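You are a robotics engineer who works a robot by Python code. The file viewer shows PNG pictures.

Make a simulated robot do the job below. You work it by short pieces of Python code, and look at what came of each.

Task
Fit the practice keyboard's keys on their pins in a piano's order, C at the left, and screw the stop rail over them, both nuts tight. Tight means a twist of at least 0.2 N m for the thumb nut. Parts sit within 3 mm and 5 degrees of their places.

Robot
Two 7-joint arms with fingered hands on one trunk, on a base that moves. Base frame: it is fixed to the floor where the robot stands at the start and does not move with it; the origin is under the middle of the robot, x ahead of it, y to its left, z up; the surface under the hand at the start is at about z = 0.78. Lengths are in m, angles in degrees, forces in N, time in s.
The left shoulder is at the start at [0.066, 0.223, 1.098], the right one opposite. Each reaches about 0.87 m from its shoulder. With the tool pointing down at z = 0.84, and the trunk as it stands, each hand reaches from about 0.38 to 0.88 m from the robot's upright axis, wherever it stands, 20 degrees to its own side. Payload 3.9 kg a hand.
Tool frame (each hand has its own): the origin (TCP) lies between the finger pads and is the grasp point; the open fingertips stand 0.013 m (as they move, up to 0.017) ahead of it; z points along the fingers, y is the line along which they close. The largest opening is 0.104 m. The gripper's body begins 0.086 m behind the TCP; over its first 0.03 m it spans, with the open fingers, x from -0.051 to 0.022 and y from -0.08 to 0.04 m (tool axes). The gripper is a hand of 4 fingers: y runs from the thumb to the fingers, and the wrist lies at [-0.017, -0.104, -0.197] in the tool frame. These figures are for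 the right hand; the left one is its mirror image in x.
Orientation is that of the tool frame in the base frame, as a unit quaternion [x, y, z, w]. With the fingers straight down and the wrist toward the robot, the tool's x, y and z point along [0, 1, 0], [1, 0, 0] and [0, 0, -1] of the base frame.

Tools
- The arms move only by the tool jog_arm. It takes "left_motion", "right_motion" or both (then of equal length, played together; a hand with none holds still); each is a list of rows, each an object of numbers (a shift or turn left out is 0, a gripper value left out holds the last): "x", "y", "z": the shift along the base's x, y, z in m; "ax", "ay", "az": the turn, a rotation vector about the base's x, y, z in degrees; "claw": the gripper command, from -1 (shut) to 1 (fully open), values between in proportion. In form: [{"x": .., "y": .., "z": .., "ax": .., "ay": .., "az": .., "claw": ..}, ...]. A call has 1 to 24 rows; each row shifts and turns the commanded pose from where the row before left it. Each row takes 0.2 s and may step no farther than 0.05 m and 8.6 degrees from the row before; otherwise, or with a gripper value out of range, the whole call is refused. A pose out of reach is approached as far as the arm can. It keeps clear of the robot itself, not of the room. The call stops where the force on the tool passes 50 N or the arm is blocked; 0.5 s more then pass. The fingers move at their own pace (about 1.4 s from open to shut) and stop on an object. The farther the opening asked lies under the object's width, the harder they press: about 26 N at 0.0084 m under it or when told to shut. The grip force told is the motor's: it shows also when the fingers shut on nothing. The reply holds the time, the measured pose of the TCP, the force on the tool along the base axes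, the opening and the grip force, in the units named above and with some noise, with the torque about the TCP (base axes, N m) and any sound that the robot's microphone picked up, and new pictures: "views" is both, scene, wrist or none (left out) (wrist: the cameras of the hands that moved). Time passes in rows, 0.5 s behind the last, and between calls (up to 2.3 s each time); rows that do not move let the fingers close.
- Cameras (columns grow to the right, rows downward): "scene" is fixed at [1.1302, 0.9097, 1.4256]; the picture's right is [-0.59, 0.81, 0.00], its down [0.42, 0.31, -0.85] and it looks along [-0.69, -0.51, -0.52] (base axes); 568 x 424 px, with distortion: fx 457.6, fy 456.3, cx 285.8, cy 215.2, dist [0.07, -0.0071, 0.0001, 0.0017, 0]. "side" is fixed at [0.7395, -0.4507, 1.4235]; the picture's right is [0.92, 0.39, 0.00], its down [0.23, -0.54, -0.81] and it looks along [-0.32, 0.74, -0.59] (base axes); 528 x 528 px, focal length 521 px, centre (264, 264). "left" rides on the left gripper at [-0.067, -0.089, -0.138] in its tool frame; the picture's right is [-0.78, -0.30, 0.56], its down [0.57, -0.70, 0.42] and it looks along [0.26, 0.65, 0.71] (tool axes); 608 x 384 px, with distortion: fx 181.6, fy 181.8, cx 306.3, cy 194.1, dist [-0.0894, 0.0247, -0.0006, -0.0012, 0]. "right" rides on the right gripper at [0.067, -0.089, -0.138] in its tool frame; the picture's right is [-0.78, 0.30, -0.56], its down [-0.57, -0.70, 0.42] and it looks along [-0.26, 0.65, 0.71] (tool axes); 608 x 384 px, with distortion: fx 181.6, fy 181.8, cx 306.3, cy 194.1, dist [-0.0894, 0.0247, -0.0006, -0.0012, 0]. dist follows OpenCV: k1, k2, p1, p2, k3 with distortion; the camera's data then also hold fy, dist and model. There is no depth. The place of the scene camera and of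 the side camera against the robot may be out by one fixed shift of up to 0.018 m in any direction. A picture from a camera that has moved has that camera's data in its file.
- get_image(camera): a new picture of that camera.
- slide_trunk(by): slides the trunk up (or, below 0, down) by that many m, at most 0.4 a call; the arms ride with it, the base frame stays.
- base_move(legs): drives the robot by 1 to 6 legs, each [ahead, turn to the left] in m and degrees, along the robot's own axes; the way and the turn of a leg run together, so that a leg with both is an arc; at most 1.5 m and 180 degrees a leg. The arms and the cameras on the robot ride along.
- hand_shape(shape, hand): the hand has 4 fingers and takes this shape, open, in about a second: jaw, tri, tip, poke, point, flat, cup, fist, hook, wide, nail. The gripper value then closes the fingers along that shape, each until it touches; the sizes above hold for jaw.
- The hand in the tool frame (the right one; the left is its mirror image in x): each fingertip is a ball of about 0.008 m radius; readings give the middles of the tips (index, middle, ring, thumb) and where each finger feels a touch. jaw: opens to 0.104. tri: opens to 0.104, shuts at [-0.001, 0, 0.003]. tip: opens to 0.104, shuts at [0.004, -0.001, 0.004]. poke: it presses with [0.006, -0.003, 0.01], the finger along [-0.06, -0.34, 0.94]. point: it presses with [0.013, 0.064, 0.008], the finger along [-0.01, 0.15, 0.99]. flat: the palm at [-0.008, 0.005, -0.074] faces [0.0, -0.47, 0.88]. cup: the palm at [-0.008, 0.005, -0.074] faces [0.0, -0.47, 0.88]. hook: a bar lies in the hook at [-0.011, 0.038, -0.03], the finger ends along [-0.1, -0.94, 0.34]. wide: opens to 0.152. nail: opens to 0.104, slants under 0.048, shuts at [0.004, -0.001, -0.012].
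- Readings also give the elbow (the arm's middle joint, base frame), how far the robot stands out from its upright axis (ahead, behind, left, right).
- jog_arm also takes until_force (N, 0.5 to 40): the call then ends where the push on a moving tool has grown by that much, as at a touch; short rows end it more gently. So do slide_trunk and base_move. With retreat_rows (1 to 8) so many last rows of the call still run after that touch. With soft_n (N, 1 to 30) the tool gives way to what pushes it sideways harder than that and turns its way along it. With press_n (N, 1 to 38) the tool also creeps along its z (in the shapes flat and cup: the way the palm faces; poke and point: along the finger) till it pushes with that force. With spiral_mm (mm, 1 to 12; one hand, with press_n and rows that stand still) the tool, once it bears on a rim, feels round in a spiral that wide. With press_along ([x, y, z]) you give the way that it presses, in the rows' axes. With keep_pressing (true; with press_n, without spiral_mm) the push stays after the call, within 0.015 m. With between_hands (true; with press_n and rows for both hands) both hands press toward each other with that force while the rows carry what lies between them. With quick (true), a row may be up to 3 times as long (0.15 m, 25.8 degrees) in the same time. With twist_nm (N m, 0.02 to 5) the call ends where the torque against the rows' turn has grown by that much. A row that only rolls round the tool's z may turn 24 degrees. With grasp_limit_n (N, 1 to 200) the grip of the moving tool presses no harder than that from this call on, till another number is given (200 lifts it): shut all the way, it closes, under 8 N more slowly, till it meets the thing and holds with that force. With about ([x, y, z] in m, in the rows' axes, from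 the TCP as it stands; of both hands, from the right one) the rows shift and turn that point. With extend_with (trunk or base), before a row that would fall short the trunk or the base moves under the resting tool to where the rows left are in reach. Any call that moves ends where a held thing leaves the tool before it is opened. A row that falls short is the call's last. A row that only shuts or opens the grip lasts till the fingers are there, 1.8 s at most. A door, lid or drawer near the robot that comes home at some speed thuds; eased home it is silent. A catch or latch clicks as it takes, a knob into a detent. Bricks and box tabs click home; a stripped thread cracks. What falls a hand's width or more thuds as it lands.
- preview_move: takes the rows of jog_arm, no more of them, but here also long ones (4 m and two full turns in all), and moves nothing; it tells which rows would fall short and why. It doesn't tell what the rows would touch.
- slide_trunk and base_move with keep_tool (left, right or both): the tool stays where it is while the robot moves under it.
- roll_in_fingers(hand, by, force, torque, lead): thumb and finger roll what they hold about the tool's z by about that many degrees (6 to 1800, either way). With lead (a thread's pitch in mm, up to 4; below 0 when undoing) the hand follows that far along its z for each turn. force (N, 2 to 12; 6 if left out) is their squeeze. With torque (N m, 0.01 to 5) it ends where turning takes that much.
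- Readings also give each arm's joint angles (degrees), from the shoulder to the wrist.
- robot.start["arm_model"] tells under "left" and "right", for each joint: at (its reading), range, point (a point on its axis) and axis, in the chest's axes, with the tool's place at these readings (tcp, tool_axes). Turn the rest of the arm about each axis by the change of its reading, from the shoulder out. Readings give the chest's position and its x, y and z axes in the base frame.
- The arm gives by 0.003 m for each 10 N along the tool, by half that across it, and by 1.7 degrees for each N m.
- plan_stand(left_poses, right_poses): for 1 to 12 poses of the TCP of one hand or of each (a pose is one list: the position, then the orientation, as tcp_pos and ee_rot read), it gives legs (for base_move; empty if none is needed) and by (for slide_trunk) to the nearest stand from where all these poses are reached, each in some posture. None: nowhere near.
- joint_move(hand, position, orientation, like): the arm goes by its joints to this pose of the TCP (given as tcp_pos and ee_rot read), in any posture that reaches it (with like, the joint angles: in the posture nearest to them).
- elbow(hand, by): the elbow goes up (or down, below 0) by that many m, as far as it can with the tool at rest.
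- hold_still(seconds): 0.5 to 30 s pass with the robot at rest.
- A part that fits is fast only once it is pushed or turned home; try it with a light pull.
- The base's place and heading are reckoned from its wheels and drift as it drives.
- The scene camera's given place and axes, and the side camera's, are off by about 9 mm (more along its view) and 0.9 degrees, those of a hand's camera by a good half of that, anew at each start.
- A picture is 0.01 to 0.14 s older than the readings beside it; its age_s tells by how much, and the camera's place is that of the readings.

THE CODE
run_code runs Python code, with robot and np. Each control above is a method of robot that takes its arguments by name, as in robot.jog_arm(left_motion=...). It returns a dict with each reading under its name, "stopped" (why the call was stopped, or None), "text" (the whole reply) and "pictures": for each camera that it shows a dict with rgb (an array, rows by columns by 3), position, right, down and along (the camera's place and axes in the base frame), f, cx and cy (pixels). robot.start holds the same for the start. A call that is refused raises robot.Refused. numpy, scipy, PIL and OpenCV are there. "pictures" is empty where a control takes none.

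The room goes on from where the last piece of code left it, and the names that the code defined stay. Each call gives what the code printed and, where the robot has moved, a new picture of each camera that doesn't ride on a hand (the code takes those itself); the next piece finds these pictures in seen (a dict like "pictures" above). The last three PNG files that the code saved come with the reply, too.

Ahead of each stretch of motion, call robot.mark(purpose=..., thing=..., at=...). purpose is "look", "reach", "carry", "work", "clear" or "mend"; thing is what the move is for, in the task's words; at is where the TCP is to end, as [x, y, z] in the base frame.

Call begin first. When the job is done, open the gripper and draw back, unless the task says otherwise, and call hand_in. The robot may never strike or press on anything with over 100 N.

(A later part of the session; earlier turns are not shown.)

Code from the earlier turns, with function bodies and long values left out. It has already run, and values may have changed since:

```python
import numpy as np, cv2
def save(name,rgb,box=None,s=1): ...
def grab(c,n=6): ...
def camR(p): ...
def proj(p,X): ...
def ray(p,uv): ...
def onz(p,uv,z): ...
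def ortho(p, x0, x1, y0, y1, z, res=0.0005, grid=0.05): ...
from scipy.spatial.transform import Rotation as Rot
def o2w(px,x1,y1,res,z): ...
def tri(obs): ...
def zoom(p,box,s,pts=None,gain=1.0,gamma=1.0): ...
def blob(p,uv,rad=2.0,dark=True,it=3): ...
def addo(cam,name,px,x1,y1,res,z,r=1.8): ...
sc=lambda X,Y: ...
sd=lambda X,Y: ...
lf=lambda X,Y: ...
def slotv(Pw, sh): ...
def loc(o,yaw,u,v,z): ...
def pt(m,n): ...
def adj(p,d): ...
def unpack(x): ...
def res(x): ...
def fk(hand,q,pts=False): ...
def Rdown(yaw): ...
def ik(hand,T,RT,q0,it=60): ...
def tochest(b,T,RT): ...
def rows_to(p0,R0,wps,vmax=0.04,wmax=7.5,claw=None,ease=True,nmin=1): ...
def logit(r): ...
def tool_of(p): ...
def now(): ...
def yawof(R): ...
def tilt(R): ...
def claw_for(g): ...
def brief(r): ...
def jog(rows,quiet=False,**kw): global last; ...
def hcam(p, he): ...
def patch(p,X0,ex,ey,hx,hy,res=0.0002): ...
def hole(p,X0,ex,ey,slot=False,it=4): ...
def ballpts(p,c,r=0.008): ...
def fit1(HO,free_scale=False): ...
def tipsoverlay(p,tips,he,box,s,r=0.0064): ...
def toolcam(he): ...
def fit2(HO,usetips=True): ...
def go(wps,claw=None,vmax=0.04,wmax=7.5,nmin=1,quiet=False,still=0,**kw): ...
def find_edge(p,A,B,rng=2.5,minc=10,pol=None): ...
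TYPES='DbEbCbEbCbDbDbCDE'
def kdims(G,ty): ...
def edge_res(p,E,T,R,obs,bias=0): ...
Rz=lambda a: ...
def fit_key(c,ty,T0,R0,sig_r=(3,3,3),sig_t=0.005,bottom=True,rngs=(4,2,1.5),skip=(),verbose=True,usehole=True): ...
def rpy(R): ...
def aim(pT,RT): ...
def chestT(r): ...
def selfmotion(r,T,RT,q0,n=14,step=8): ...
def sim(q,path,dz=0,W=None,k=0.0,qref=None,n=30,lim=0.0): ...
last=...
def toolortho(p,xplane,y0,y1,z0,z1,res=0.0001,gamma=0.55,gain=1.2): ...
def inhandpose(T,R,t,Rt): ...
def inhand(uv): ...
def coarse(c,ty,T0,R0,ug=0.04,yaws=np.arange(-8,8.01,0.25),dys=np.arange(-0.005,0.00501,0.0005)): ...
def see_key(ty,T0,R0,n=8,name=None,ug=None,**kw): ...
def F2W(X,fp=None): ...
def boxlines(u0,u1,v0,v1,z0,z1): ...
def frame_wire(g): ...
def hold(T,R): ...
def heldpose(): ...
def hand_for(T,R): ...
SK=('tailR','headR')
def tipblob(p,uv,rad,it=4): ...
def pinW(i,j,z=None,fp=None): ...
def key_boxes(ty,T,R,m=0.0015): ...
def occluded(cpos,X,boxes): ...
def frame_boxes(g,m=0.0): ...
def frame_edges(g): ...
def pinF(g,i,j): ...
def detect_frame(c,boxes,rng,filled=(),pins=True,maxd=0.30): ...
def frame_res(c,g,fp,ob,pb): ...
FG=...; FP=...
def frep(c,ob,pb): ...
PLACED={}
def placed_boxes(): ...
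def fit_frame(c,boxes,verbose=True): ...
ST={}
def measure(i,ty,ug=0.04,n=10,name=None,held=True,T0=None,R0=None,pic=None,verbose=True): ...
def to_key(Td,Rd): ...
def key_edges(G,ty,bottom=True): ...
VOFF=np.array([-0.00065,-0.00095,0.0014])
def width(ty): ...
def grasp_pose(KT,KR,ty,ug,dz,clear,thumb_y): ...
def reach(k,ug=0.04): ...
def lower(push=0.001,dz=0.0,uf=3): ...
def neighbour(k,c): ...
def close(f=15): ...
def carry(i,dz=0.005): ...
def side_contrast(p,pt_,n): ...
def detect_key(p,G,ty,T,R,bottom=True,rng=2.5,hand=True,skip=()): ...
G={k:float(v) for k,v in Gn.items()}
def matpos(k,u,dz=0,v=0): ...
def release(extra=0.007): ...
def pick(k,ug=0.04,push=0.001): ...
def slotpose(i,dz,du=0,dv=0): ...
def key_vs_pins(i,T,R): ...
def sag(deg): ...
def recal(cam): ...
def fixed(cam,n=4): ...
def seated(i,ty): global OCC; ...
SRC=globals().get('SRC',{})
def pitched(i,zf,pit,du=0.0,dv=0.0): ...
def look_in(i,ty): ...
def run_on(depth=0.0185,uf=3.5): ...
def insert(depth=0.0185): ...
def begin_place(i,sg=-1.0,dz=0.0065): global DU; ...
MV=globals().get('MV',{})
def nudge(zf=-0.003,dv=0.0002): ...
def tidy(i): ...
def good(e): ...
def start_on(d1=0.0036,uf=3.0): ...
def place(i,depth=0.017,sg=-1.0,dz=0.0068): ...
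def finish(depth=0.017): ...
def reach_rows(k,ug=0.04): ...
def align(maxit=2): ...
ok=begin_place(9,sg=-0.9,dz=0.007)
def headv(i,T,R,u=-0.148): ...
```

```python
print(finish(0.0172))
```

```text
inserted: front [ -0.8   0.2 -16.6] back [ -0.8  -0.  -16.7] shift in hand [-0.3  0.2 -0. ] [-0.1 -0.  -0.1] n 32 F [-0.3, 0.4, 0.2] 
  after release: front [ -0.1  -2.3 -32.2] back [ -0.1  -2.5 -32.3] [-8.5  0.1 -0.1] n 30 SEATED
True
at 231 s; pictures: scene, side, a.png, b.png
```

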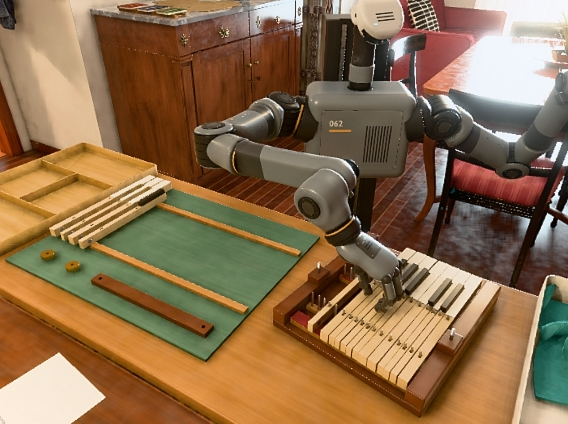

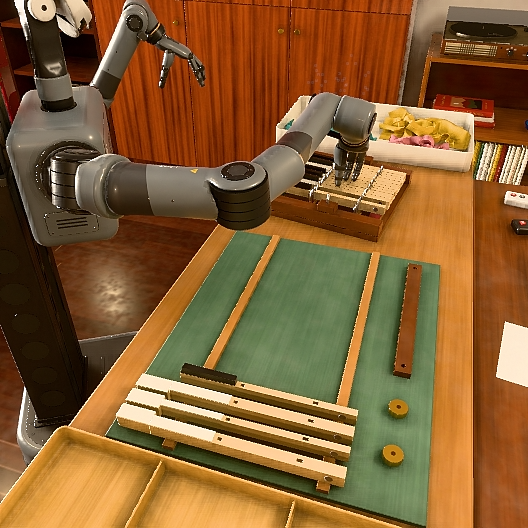

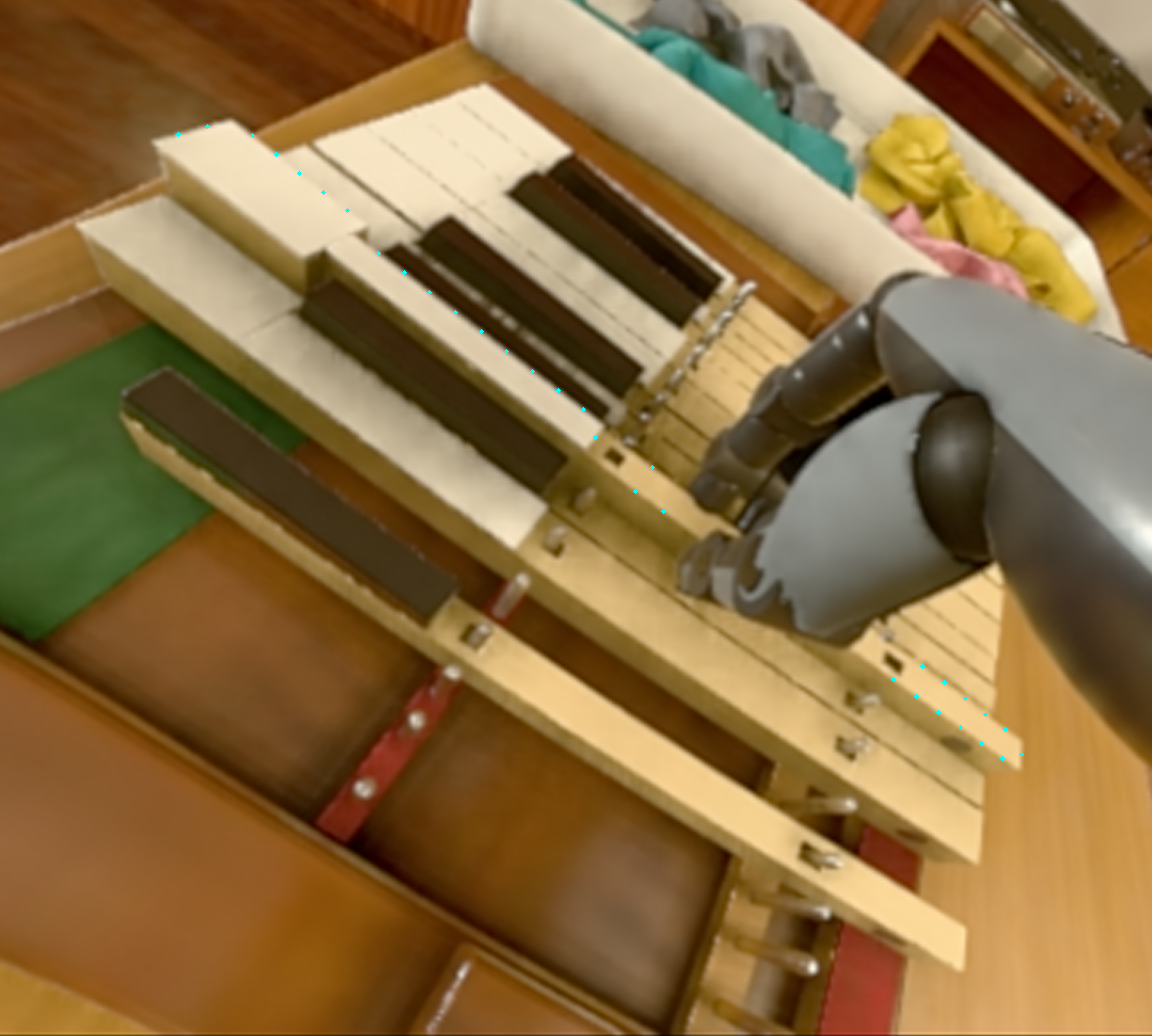

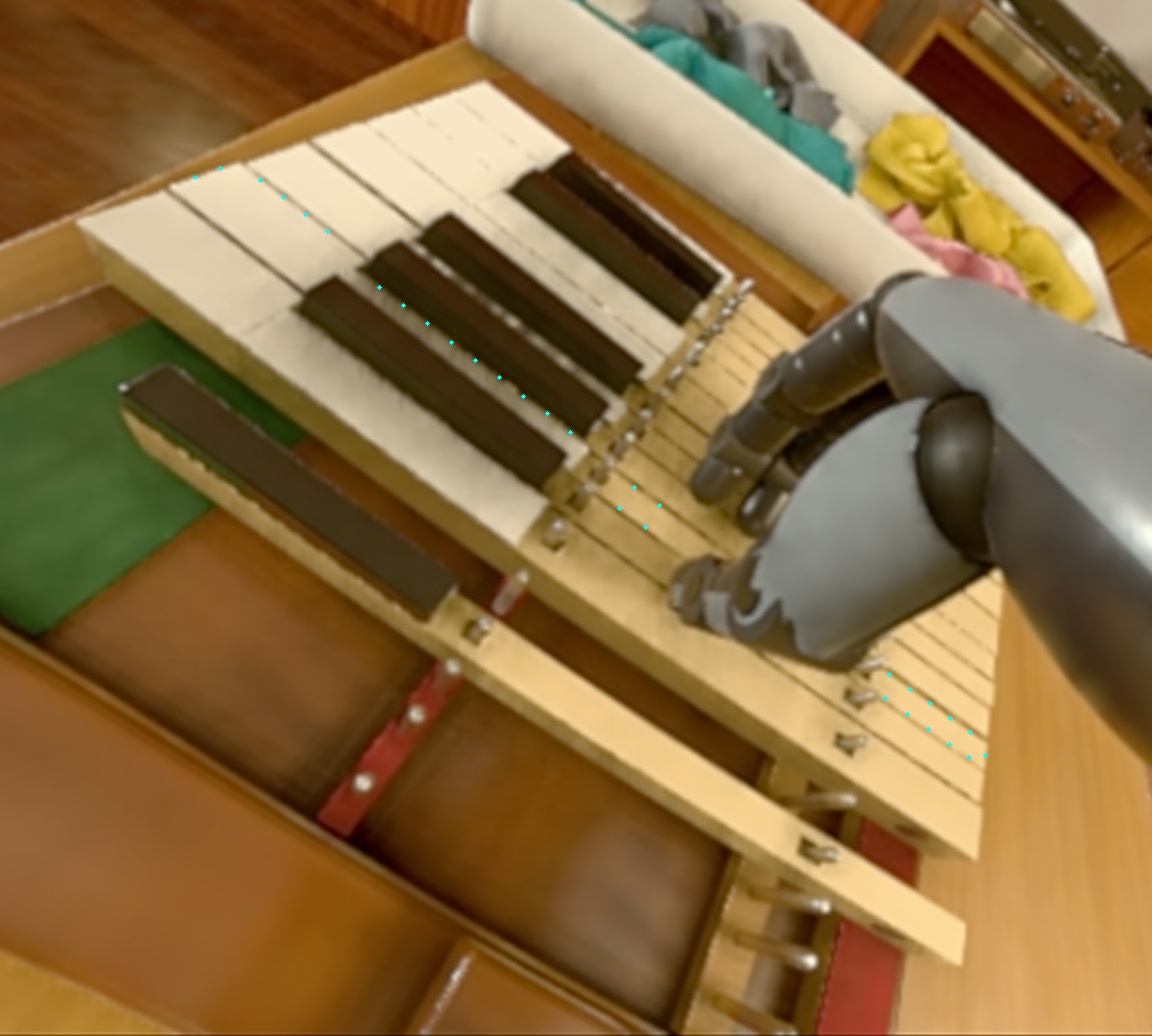

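```python
print(np.round(slotv(FG['Pw'],FG['sh']),4))
ok=pick(13,0.025,push=0.0006); print(ok); MV[13]=ST['c']
```

```text
[ 0.1086  0.0938  0.0821  0.0703  0.0555  0.0382  0.0234  0.0117  0.
 -0.0117 -0.0234 -0.0382 -0.0555 -0.0703 -0.0821 -0.0938 -0.1086]
t 235.1 tcp [0.5322 0.0182 0.8257] yaw 97.87 tilt [-0.81  5.86] | cmd-meas [-0.6  0.5  0.8] F [-0.4, 0.6, -0.3] T [-0.01, 0.0, -0.01] gap 0.0132 grip 0.0 stop None
   right_fingertips: [[0.0076, 0.0138, 0.0041], [-0.0114, 0.014, 0.0043], [-0.0319, 0.0149, 0.0004], [-0.0001, -0.0153, 0.0031]]
   right_joint angles: [54.6, 124.5, -75.4, 84.4, 155.6, -85.9, -92.6]
   right joints allow a turn about the tool's z of: [60.0, -50.0]
  fit n 36 med 0.04 sd mm [0.17 0.13 0.24] deg [0.22 0.12 0.07] {'woodL': (6, 0.03), 'woodR': (7, -0.0), 'rear': (1, -0.0), 'bside': (7, 0.02), 'bot': (14, -0.02), 'bfront': (1, -0.0)} [array([ 0.03, -0.08]), array([ 0.09, -0.12])]
  key [0.5083 0.0157 0.8152] rpy [-0.48  0.03  5.23] in hand [-24.09   0.87 -10.54] [-0.49  0.11 -2.65]
  to go (mm) [ 0.25  0.1  -9.17] key vs mat model [ 0.8 -0.3  0.6]
t 236.3 tcp [0.5328 0.0202 0.8156] yaw 98.53 tilt [-0.72  5.92] | cmd-meas [-1.  -0.8  1.7] F [0.3, -0.1, 0.2] T [0.01, 0.01, 0.0] gap 0.0135 grip 0.0 stop None
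   right_fingertips: [[0.0076, 0.0138, 0.0041], [-0.0114, 0.014, 0.0043], [-0.0319, 0.0149, 0.0004], [-0.0001, -0.0153, 0.0031]]
   right_touch: [-, -, -, [-0.0007, -0.0212, 0.0009]]
   right_joint angles: [54.2, 123.6, -76.2, 84.3, 155.6, -85.0, -93.7]
   right joints allow a turn about the tool's z of: [60.0, -60.0]
  fit n 36 med 0.05 sd mm [0.26 0.58 0.97] deg [0.29 0.31 0.18] {'woodL': (6, -0.05), 'woodR': (7, 0.03), 'rear': (1, 0.0), 'bside': (7, 0.03), 'bot': (15, 0.0)} [array([0.02, 0.02]), array([ 0.  , -0.09])]
  key [0.5063 0.0162 0.8181] rpy [-0.26  0.51  5.46] in hand [-26.81   0.06   2.46] [-0.43  0.54 -3.07]
  thumb centre: depth 6.8, off the face 7.6 mm
t 237.4 tcp [0.5328 0.0198 0.8161] yaw 98.49 tilt [-0.73  5.93] | cmd-meas [-0.9 -0.4  1.2] F [0.0, 0.0, 0.6] T [0.02, 0.01, 0.0] gap 0.0047 grip 14.8 stop None
   right_mean force: [-0.06, 0.14, 0.52]
   right_fingertips: [[0.0076, 0.0107, 0.0049], [-0.0114, 0.0102, 0.0027], [-0.0302, 0.0078, 0.0014], [0.0001, -0.0115, 0.0028]]
   right_touch: [[0.0082, 0.0065, 0.0036], [-0.0107, 0.0049, 0.0035], [-0.0291, 0.0024, 0.0012], [-0.0008, -0.0052, 0.0023]]
   right_joint angles: [54.2, 123.7, -76.2, 84.3, 155.6, -85.1, -93.6]
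   right joints allow a turn about the tool's z of: [60.0, -60.0]
  fit n 35 med 0.03 sd mm [0.29 0.66 1.  ] deg [0.3  0.32 0.21] {'woodL': (6, -0.06), 'woodR': (7, -0.0), 'rear': (1, -0.04), 'bside': (7, -0.0), 'bot': (14, 0.0)} [array([-0.06,  0.11]), array([ 0.07, -0.01])]
  key [0.5064 0.0178 0.8184] rpy [-2.29  0.6   3.02] in hand [-26.39   1.9    2.34] [-2.44  0.61 -5.47]
  tips in key frame [[18.1, 11.7, -7.2], [37.2, 13.0, -6.7], [56.2, 12.4, -7.2], [27.9, -9.7, -6.7]]
True
at 237 s; pictures: scene, side, a.png
```

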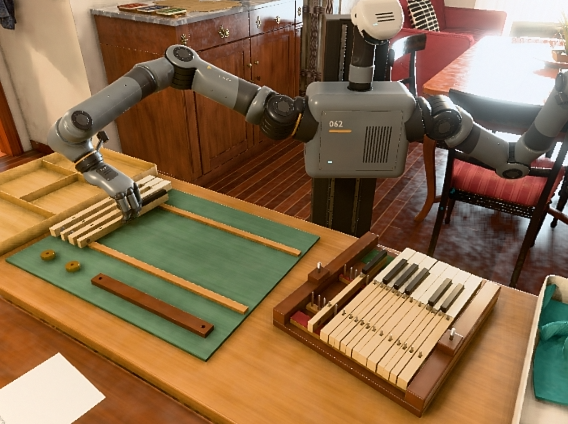

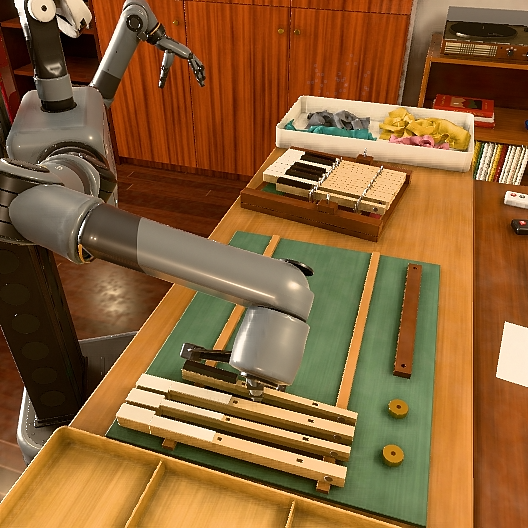

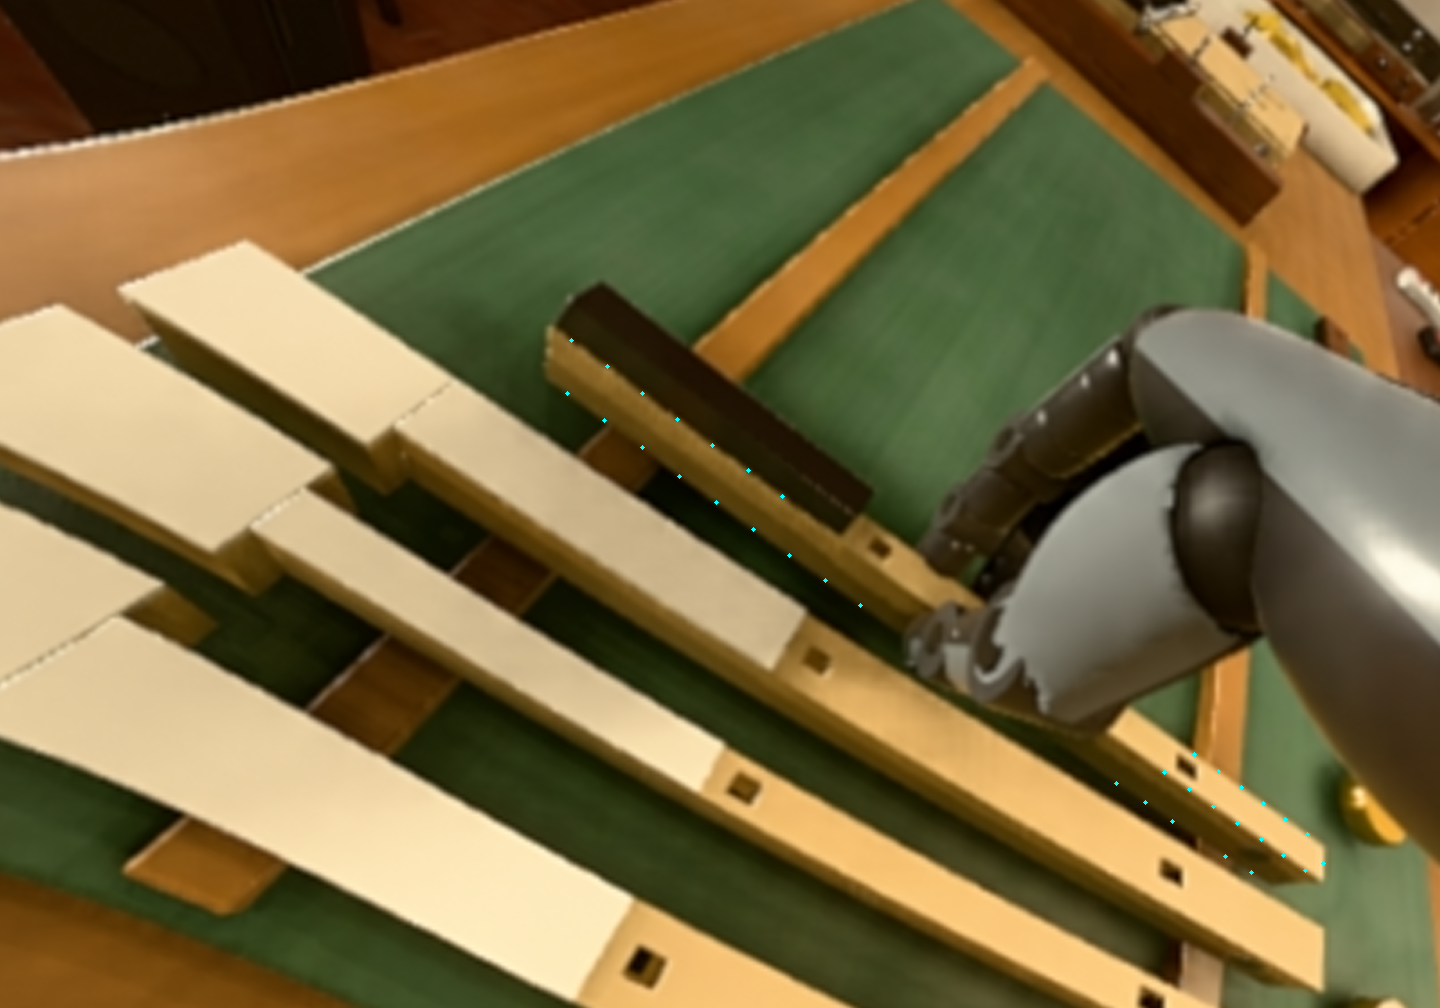

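```python
c=ST['c']; T0=np.array([0.5081,0.0188,0.8148]); R0=Rz(np.radians(2.9))@Rot.from_euler('x',-2.2,degrees=True).as_matrix()
T,R,ob=fit_key(c,'b',T0,R0,skip=SK,sig_t=0.001,sig_r=(2,0.4,2),rngs=(3,2,1.5))
print(T.round(4),rpy(R).round(2))
print([e for e in key_edges(G,'b',True) if e[0]=='bfront'])
Xs=[T+R@np.array([G['uBF'],-G['wB']/2,z]) for z in (0,-0.01,-0.02)]
save('a.png',zoom(c,(175,130,235,190),16,[o[2] for o in ob]+[proj(c,X) for X in Xs]))
```

```text
fit n 37 med 0.05 sd mm [0.3  0.16 0.25] deg [0.25 0.17 0.11] {'woodL': (6, 0.02), 'woodR': (7, -0.06), 'rear': (1, 0.01), 'bside': (7, 0.03), 'bot': (15, -0.02), 'bfront': (1, 0.03)} [array([0.64, 0.73]), array([-0.02, -0.04])]
[0.5077 0.0196 0.8155] [-2.88 -0.07  2.64]
[('bfront', array([-0.09824386, -0.00533626, -0.004     ]), array([-0.09824386, -0.00533626, -0.016     ]), array([1., 0., 0.]))]
at 237 s; pictures: a.png
```

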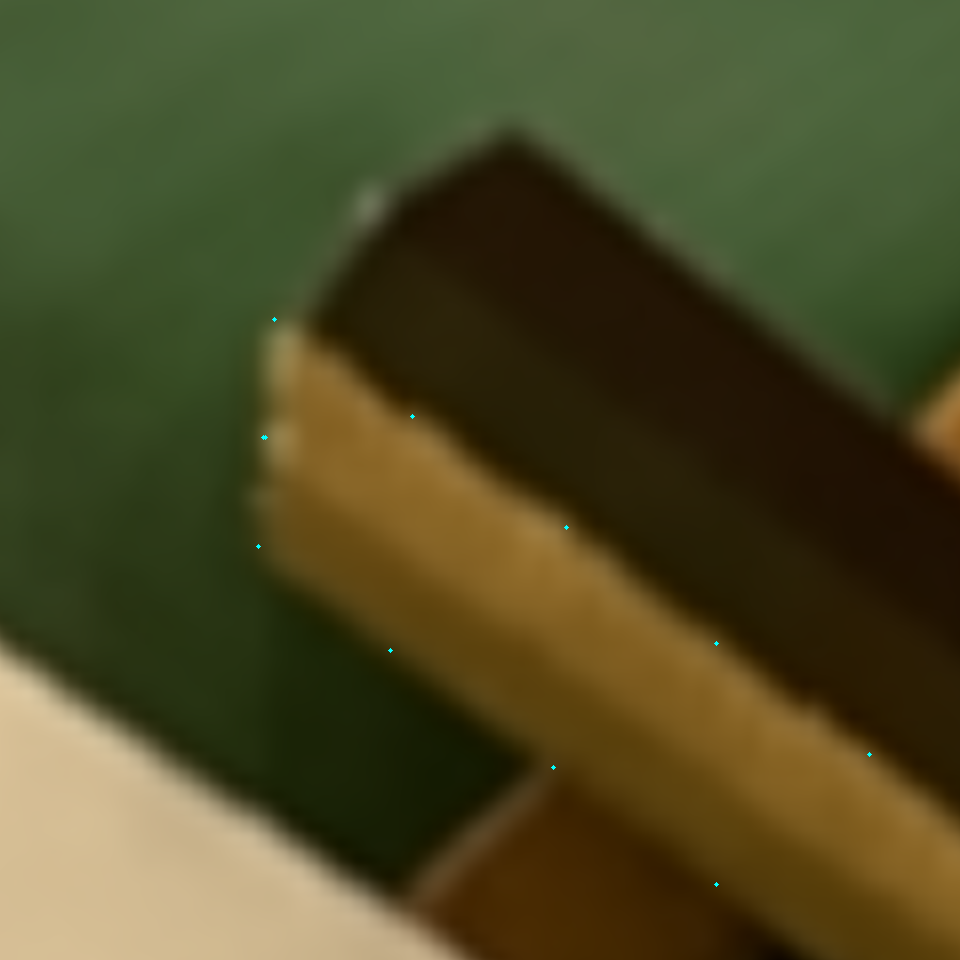

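```python
hold(T,R); ST.update(KT=T,KR=R)
t,Rt=now(); print([((R.T@(t+Rt@np.array(q)-T)-VOFF)*1000).round(1).tolist() for q in last['right_fingertips']])
DU=0.0; sag(-0.1); e=carry(15,0.007)
```

```text
[[16.6, 10.0, -4.4], [35.7, 11.4, -4.1], [54.7, 11.0, -4.9], [26.5, -11.4, -4.2]]
t 242.3 tcp [0.4524 0.5834 0.8642] yaw 91.49 tilt [3.02 5.57] | cmd-meas [0.1 0.2 1.5] F [1.2, -0.6, 0.4] T [-0.04, 0.0, -0.03] gap 0.0035 grip 15.3 stop None
   right_fingertips: [[0.0076, 0.0107, 0.0049], [-0.0108, 0.009, 0.003], [-0.0307, 0.007, 0.0002], [0.0001, -0.0115, 0.0028]]
   right_touch: [[0.0081, 0.0059, 0.0058], [-0.0123, 0.0038, 0.0026], [-0.0292, 0.0014, -0.0002], [0.0003, -0.0061, 0.0033]]
   right_joint angles: [75.7, 69.3, -60.4, 108.5, 102.3, -55.6, 0.8]
   right joints allow a turn about the tool's z of: [200.0, -100.0]
  fit n 36 med 0.04 sd mm [0.17 0.14 0.21] deg [0.26 0.11 0.08] {'woodL': (7, 0.03), 'woodR': (7, -0.06), 'rear': (1, 0.02), 'bside': (7, 0.03), 'bot': (13, 0.0), 'bfront': (1, 0.01)} [array([-0.03,  0.08]), array([-0.06,  0.04])]
  frame: edges 21 pins 2 cam corr [ 0.03  1.21 -0.57] [-0.05 -0.02 -0.08] sd [0.49 0.27 0.31] med px 0.08
  in hand [-24.44   3.25  -1.55] [-2.34 -1.09 -6.32] | holes-pins (u,v,z): front [1.7  0.1  4.28] back [ 1.66 -1.37  6.71] rpy [ 0.82 -1.26 -0.77]
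at 242 s; pictures: scene, side, a.png
```

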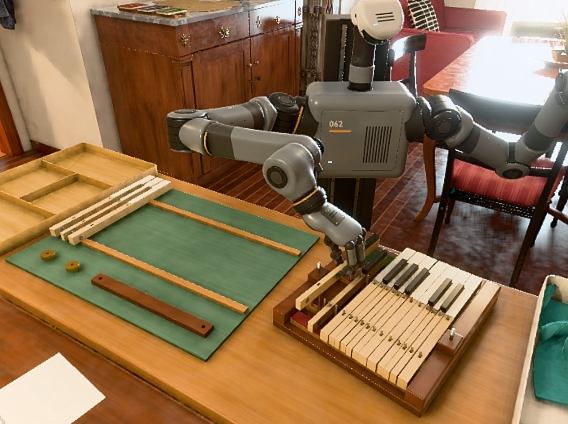

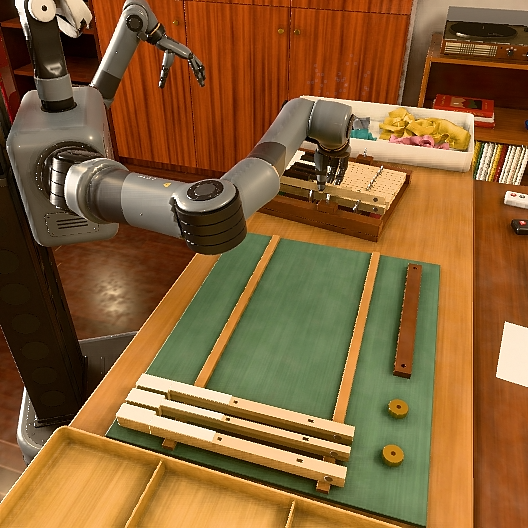

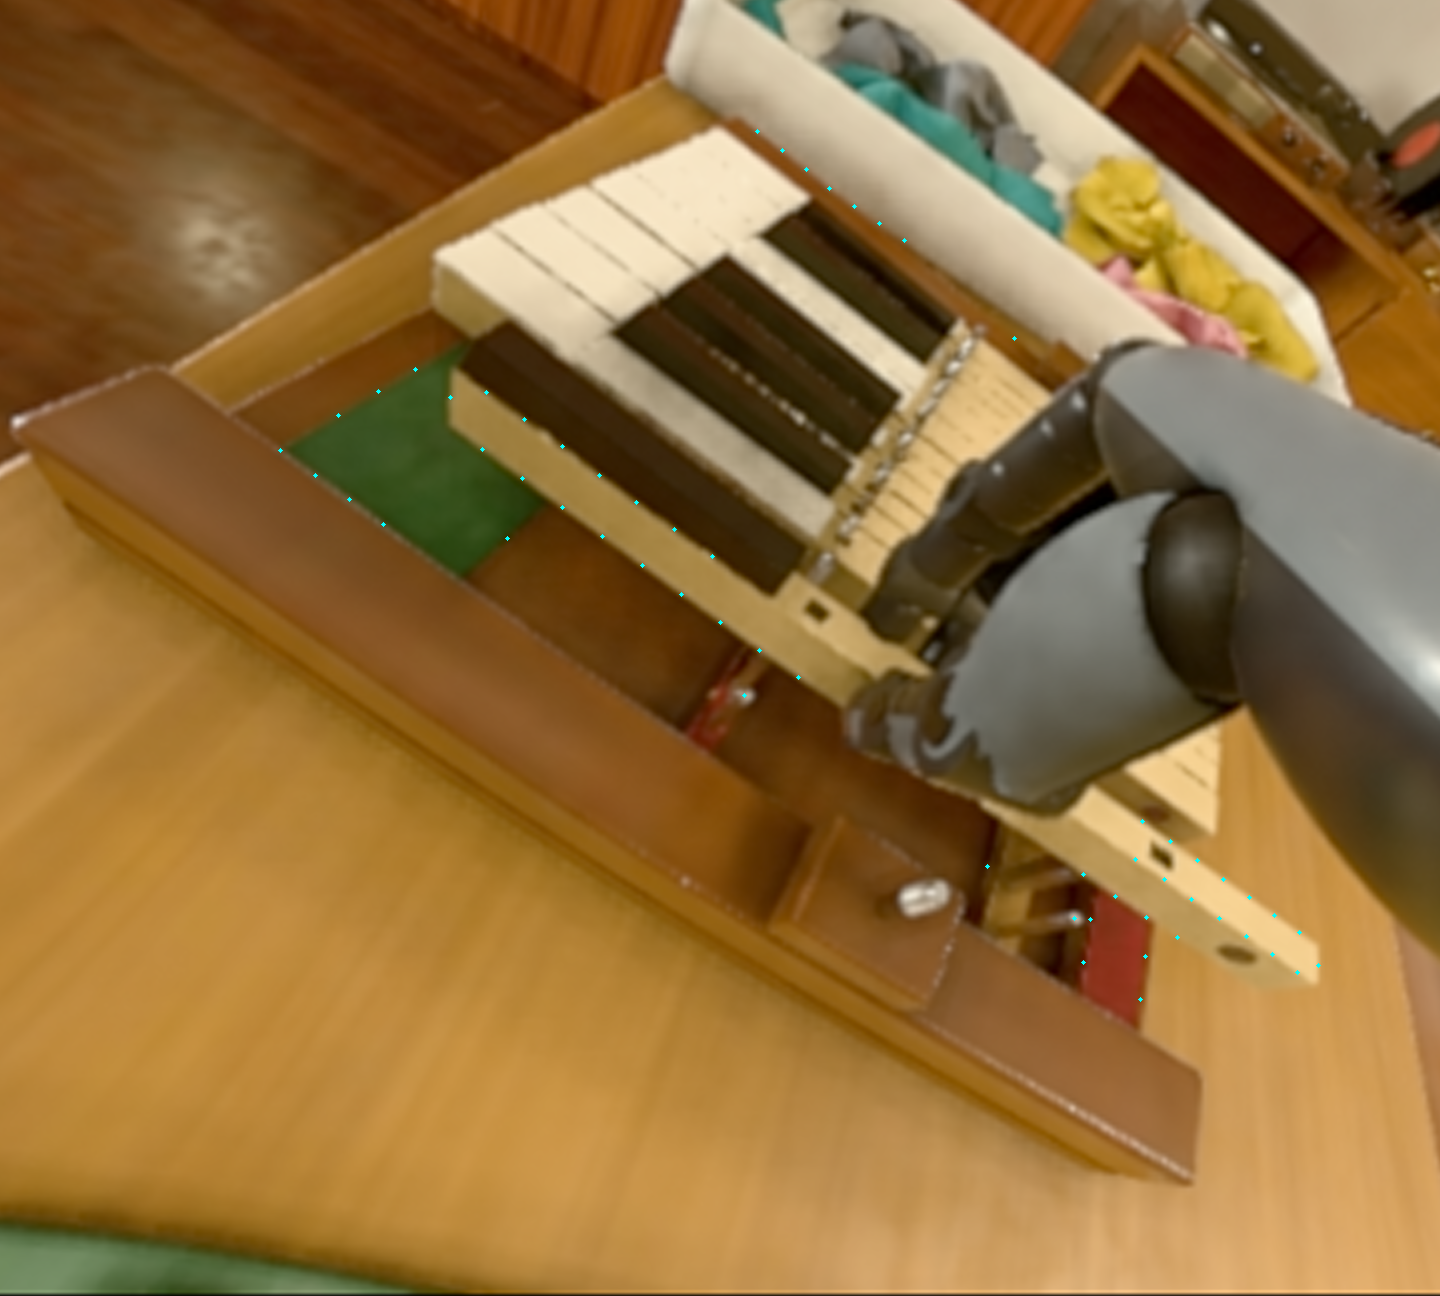

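```python
ok=align(); print(ok)
if ok:
    ok=start_on(); print(ok)
    if ok: print(finish(0.0185))
```

```text
in hand [-24.45   3.34  -1.6 ] [-2.58 -1.01 -6.27] | holes-pins (u,v,z): front [ 1.37 -0.36  1.77] back [ 1.36 -0.7   1.06] rpy [-0.09  0.37 -0.18]
  in hand [-24.36   3.29  -1.54] [-2.54 -0.94 -6.23] | holes-pins (u,v,z): front [-0.5  -0.46  1.35] back [-0.5   0.23  1.55] rpy [-0.12 -0.11  0.36]
True
  in hand [-24.44   3.31  -1.55] [-2.5  -0.97 -6.3 ] | holes-pins (u,v,z): front [ 0.19 -0.08 -4.17] back [ 0.19  0.29 -4.31] rpy [-0.12  0.07  0.19]
True
  inserted: front [ -0.2   0.3 -18.5] back [ -0.2   0.5 -18.5] shift in hand [-0.1  0.   0.2] [ 0.1 -0.  -0.2] n 23 F [0.5, 0.2, -0.9] 
  after release: front [ -0.8   0.4 -31.3] back [ -0.8   0.6 -31.5] [-0.3  0.1  0.1] n 40 SEATED
True
at 248 s; pictures: scene, side, a.png, b.png
```

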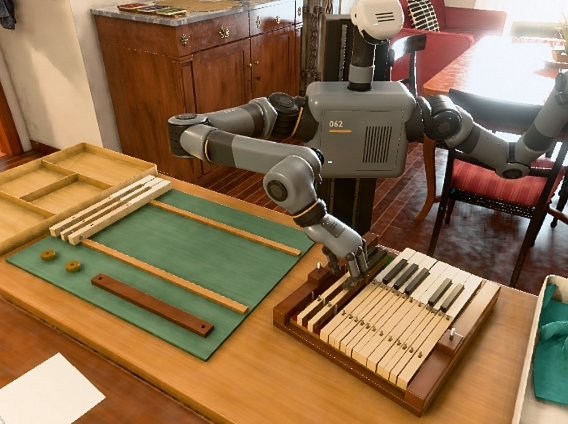

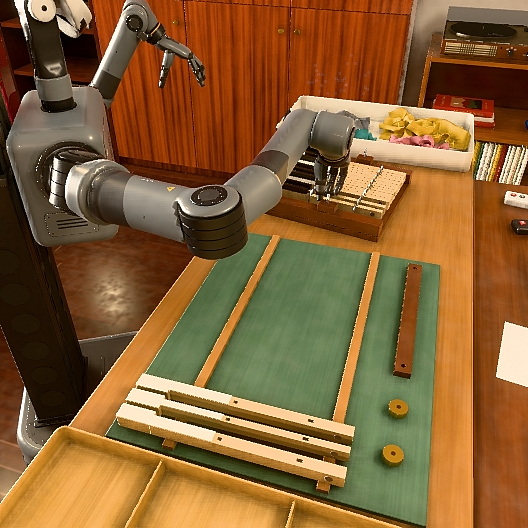

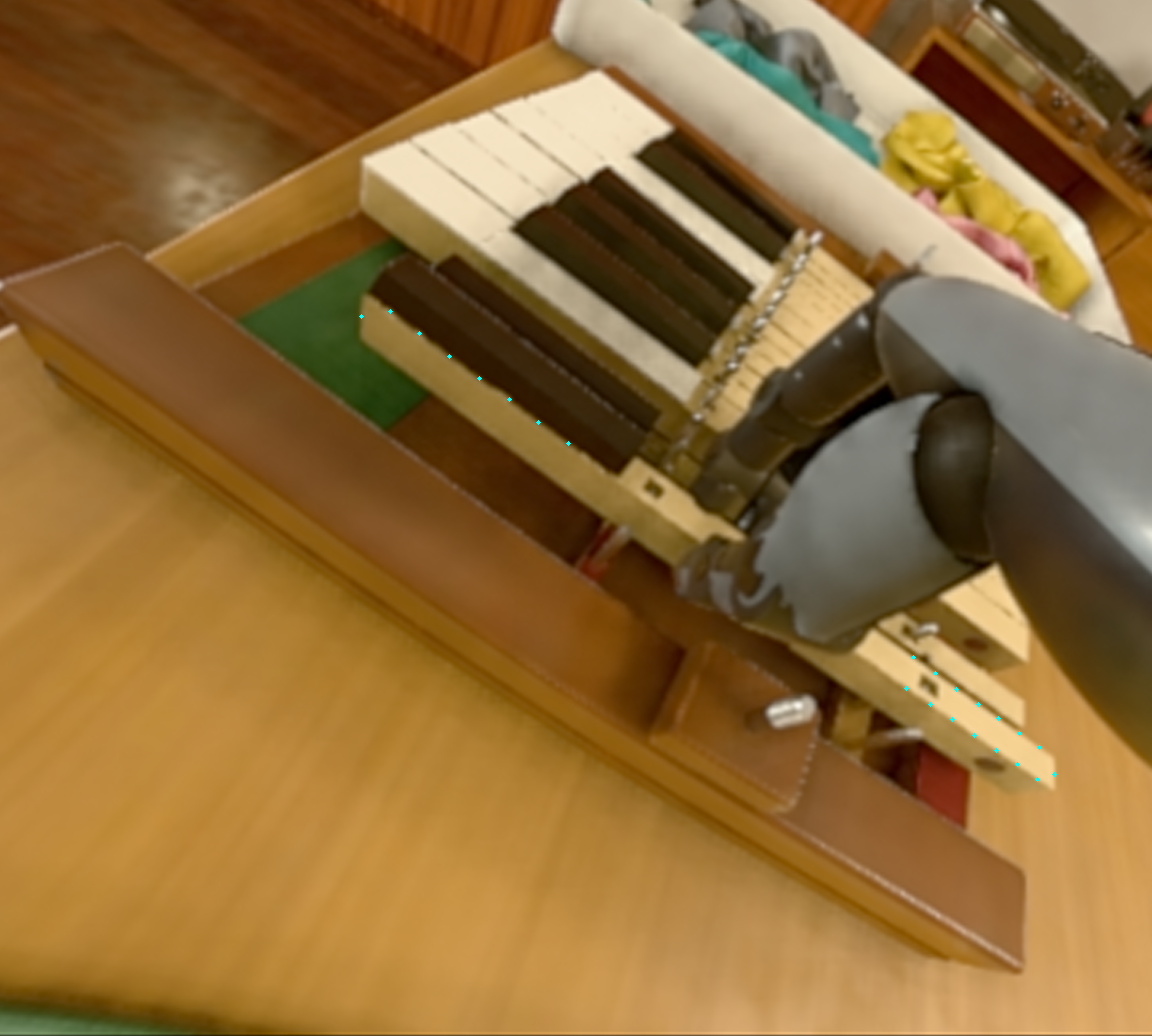

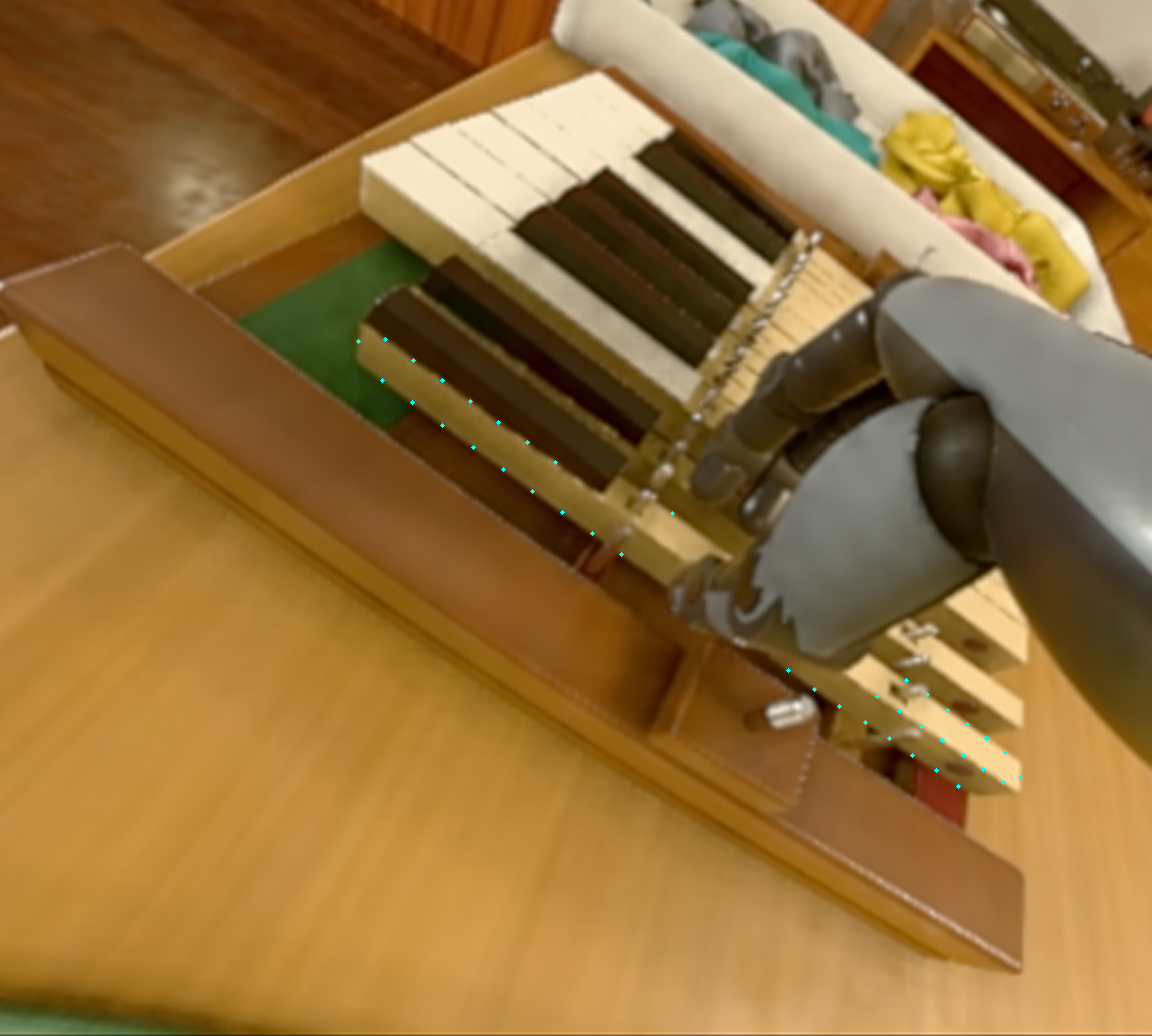

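```python
ok=pick(14,0.04,push=0.001); print(ok); MV[14]=ST['c']
```

```text
t 252.0 tcp [ 0.5497 -0.0131  0.8238] yaw 98.07 tilt [-0.76  5.72] | cmd-meas [-0.2  1.3  2.7] F [0.3, -0.4, 1.0] T [0.01, 0.01, -0.01] gap 0.0156 grip 0.0 stop None
   right_fingertips: [[0.0082, 0.017, 0.0043], [-0.0114, 0.0169, 0.004], [-0.0315, 0.0168, 0.0007], [0.0, -0.0179, 0.0024]]
   right_joint angles: [51.5, 120.0, -74.3, 73.8, 155.7, -90.6, -97.1]
   right joints allow a turn about the tool's z of: [70.0, -40.0]
  fit n 48 med 0.03 sd mm [0.13 0.08 0.12] deg [0.22 0.06 0.04] {'woodL': (5, 0.06), 'tailL': (9, 0.04), 'headL': (5, -0.03), 'woodR': (7, -0.01), 'rear': (1, 0.03), 'front': (2, -0.0), 'plate': (1, -0.04), 'bot': (16, -0.01), 'both': (2, 0.3)} [array([ 0.09, -0.03])]
  key [ 0.5113 -0.0159  0.8144] rpy [-0.36 -0.07  5.19] in hand [-38.45   2.59  -9.26] [-0.43  0.15 -2.88]
  to go (mm) [ 0.78  0.94 -8.01] key vs mat model [ 1.  -0.1 -0.2]
t 253.2 tcp [ 0.5501 -0.0108  0.8172] yaw 98.13 tilt [-0.69  5.78] | cmd-meas [0.1 0.9 1.3] F [-0.4, -0.3, 0.3] T [-0.01, 0.0, 0.0] gap 0.0155 grip 0.1 stop None
   right_fingertips: [[0.0082, 0.017, 0.0043], [-0.0114, 0.0169, 0.004], [-0.0315, 0.0168, 0.0007], [0.0, -0.0179, 0.0024]]
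   right_joint angles: [51.2, 119.5, -74.8, 74.0, 155.8, -89.6, -97.4]
   right joints allow a turn about the tool's z of: [80.0, -40.0]
  fit n 48 med 0.03 sd mm [0.16 0.08 0.11] deg [0.24 0.07 0.05] {'woodL': (5, 0.03), 'tailL': (9, 0.03), 'headL': (5, 0.01), 'woodR': (8, -0.02), 'rear': (1, 0.02), 'front': (2, -0.01), 'plate': (1, -0.05), 'bot': (15, -0.01), 'both': (2, 0.25)} [array([0.55, 0.37])]
  key [ 0.5107 -0.0143  0.8148] rpy [-0.29  0.08  5.43] in hand [-39.51   2.12  -2.34] [-0.43  0.25 -2.7 ]
  thumb centre: depth 1.4, off the face 9.2 mm
  not deep enough / touched
False
at 253 s; pictures: scene, side
```

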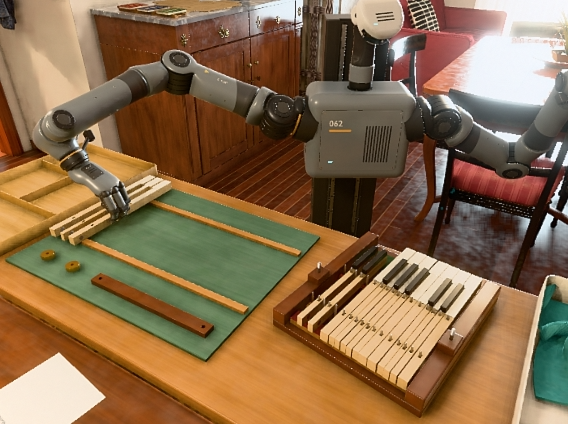

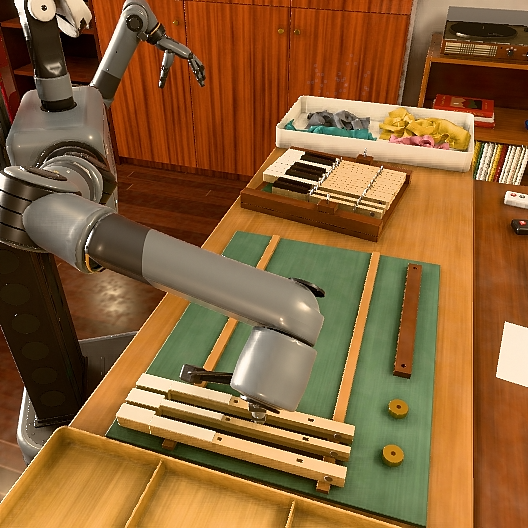

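```python
r=jog([dict(z=-0.0015,y=0.0003)],until_force=3,quiet=True)
close(); save('a.png',zoom(ST['c'],(40,60,440,340),3.6,[o[2] for o in ST['ob']])); MV[14]=ST['c']
```

```text
t 254.9 tcp [ 0.5498 -0.0106  0.8139] yaw 98.16 tilt [-0.81  5.7 ] | cmd-meas [0.4 1.  3.1] F [-0.1, 0.0, -0.2] T [0.03, -0.01, 0.0] gap 0.0126 grip 14.7 stop None
   right_mean force: [-0.03, 0.08, 0.21]
   right_fingertips: [[0.0084, 0.0152, 0.0042], [-0.011, 0.0134, 0.0032], [-0.0305, 0.0098, 0.0011], [0.0009, -0.0136, 0.0023]]
   right_touch: [[0.0079, 0.0092, 0.0046], [-0.0114, 0.0069, 0.0024], [-0.03, 0.0059, 0.0012], [-0.0011, -0.0085, 0.0034]]
   right_joint angles: [51.1, 119.4, -74.9, 74.2, 155.9, -89.3, -97.6]
   right joints allow a turn about the tool's z of: [80.0, -40.0]
  fit n 50 med 0.04 sd mm [0.14 0.1  0.12] deg [0.25 0.06 0.05] {'woodL': (6, 0.05), 'tailL': (9, 0.04), 'headL': (5, 0.01), 'woodR': (8, -0.04), 'rear': (1, 0.05), 'front': (2, -0.03), 'plate': (1, -0.03), 'bot': (15, -0.01), 'both': (3, -0.1)} [array([0.58, 0.51])]
  key [ 0.5098 -0.0112  0.8139] rpy [-2.26 -0.03  3.25] in hand [-39.6    5.     0.13] [-2.29  0.21 -4.91]
  tips in key frame [[30.5, 13.9, -4.2], [50.0, 13.8, -5.2], [69.8, 11.9, -5.1], [40.6, -14.2, -4.2]]
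at 255 s; pictures: scene, side, a.png
```

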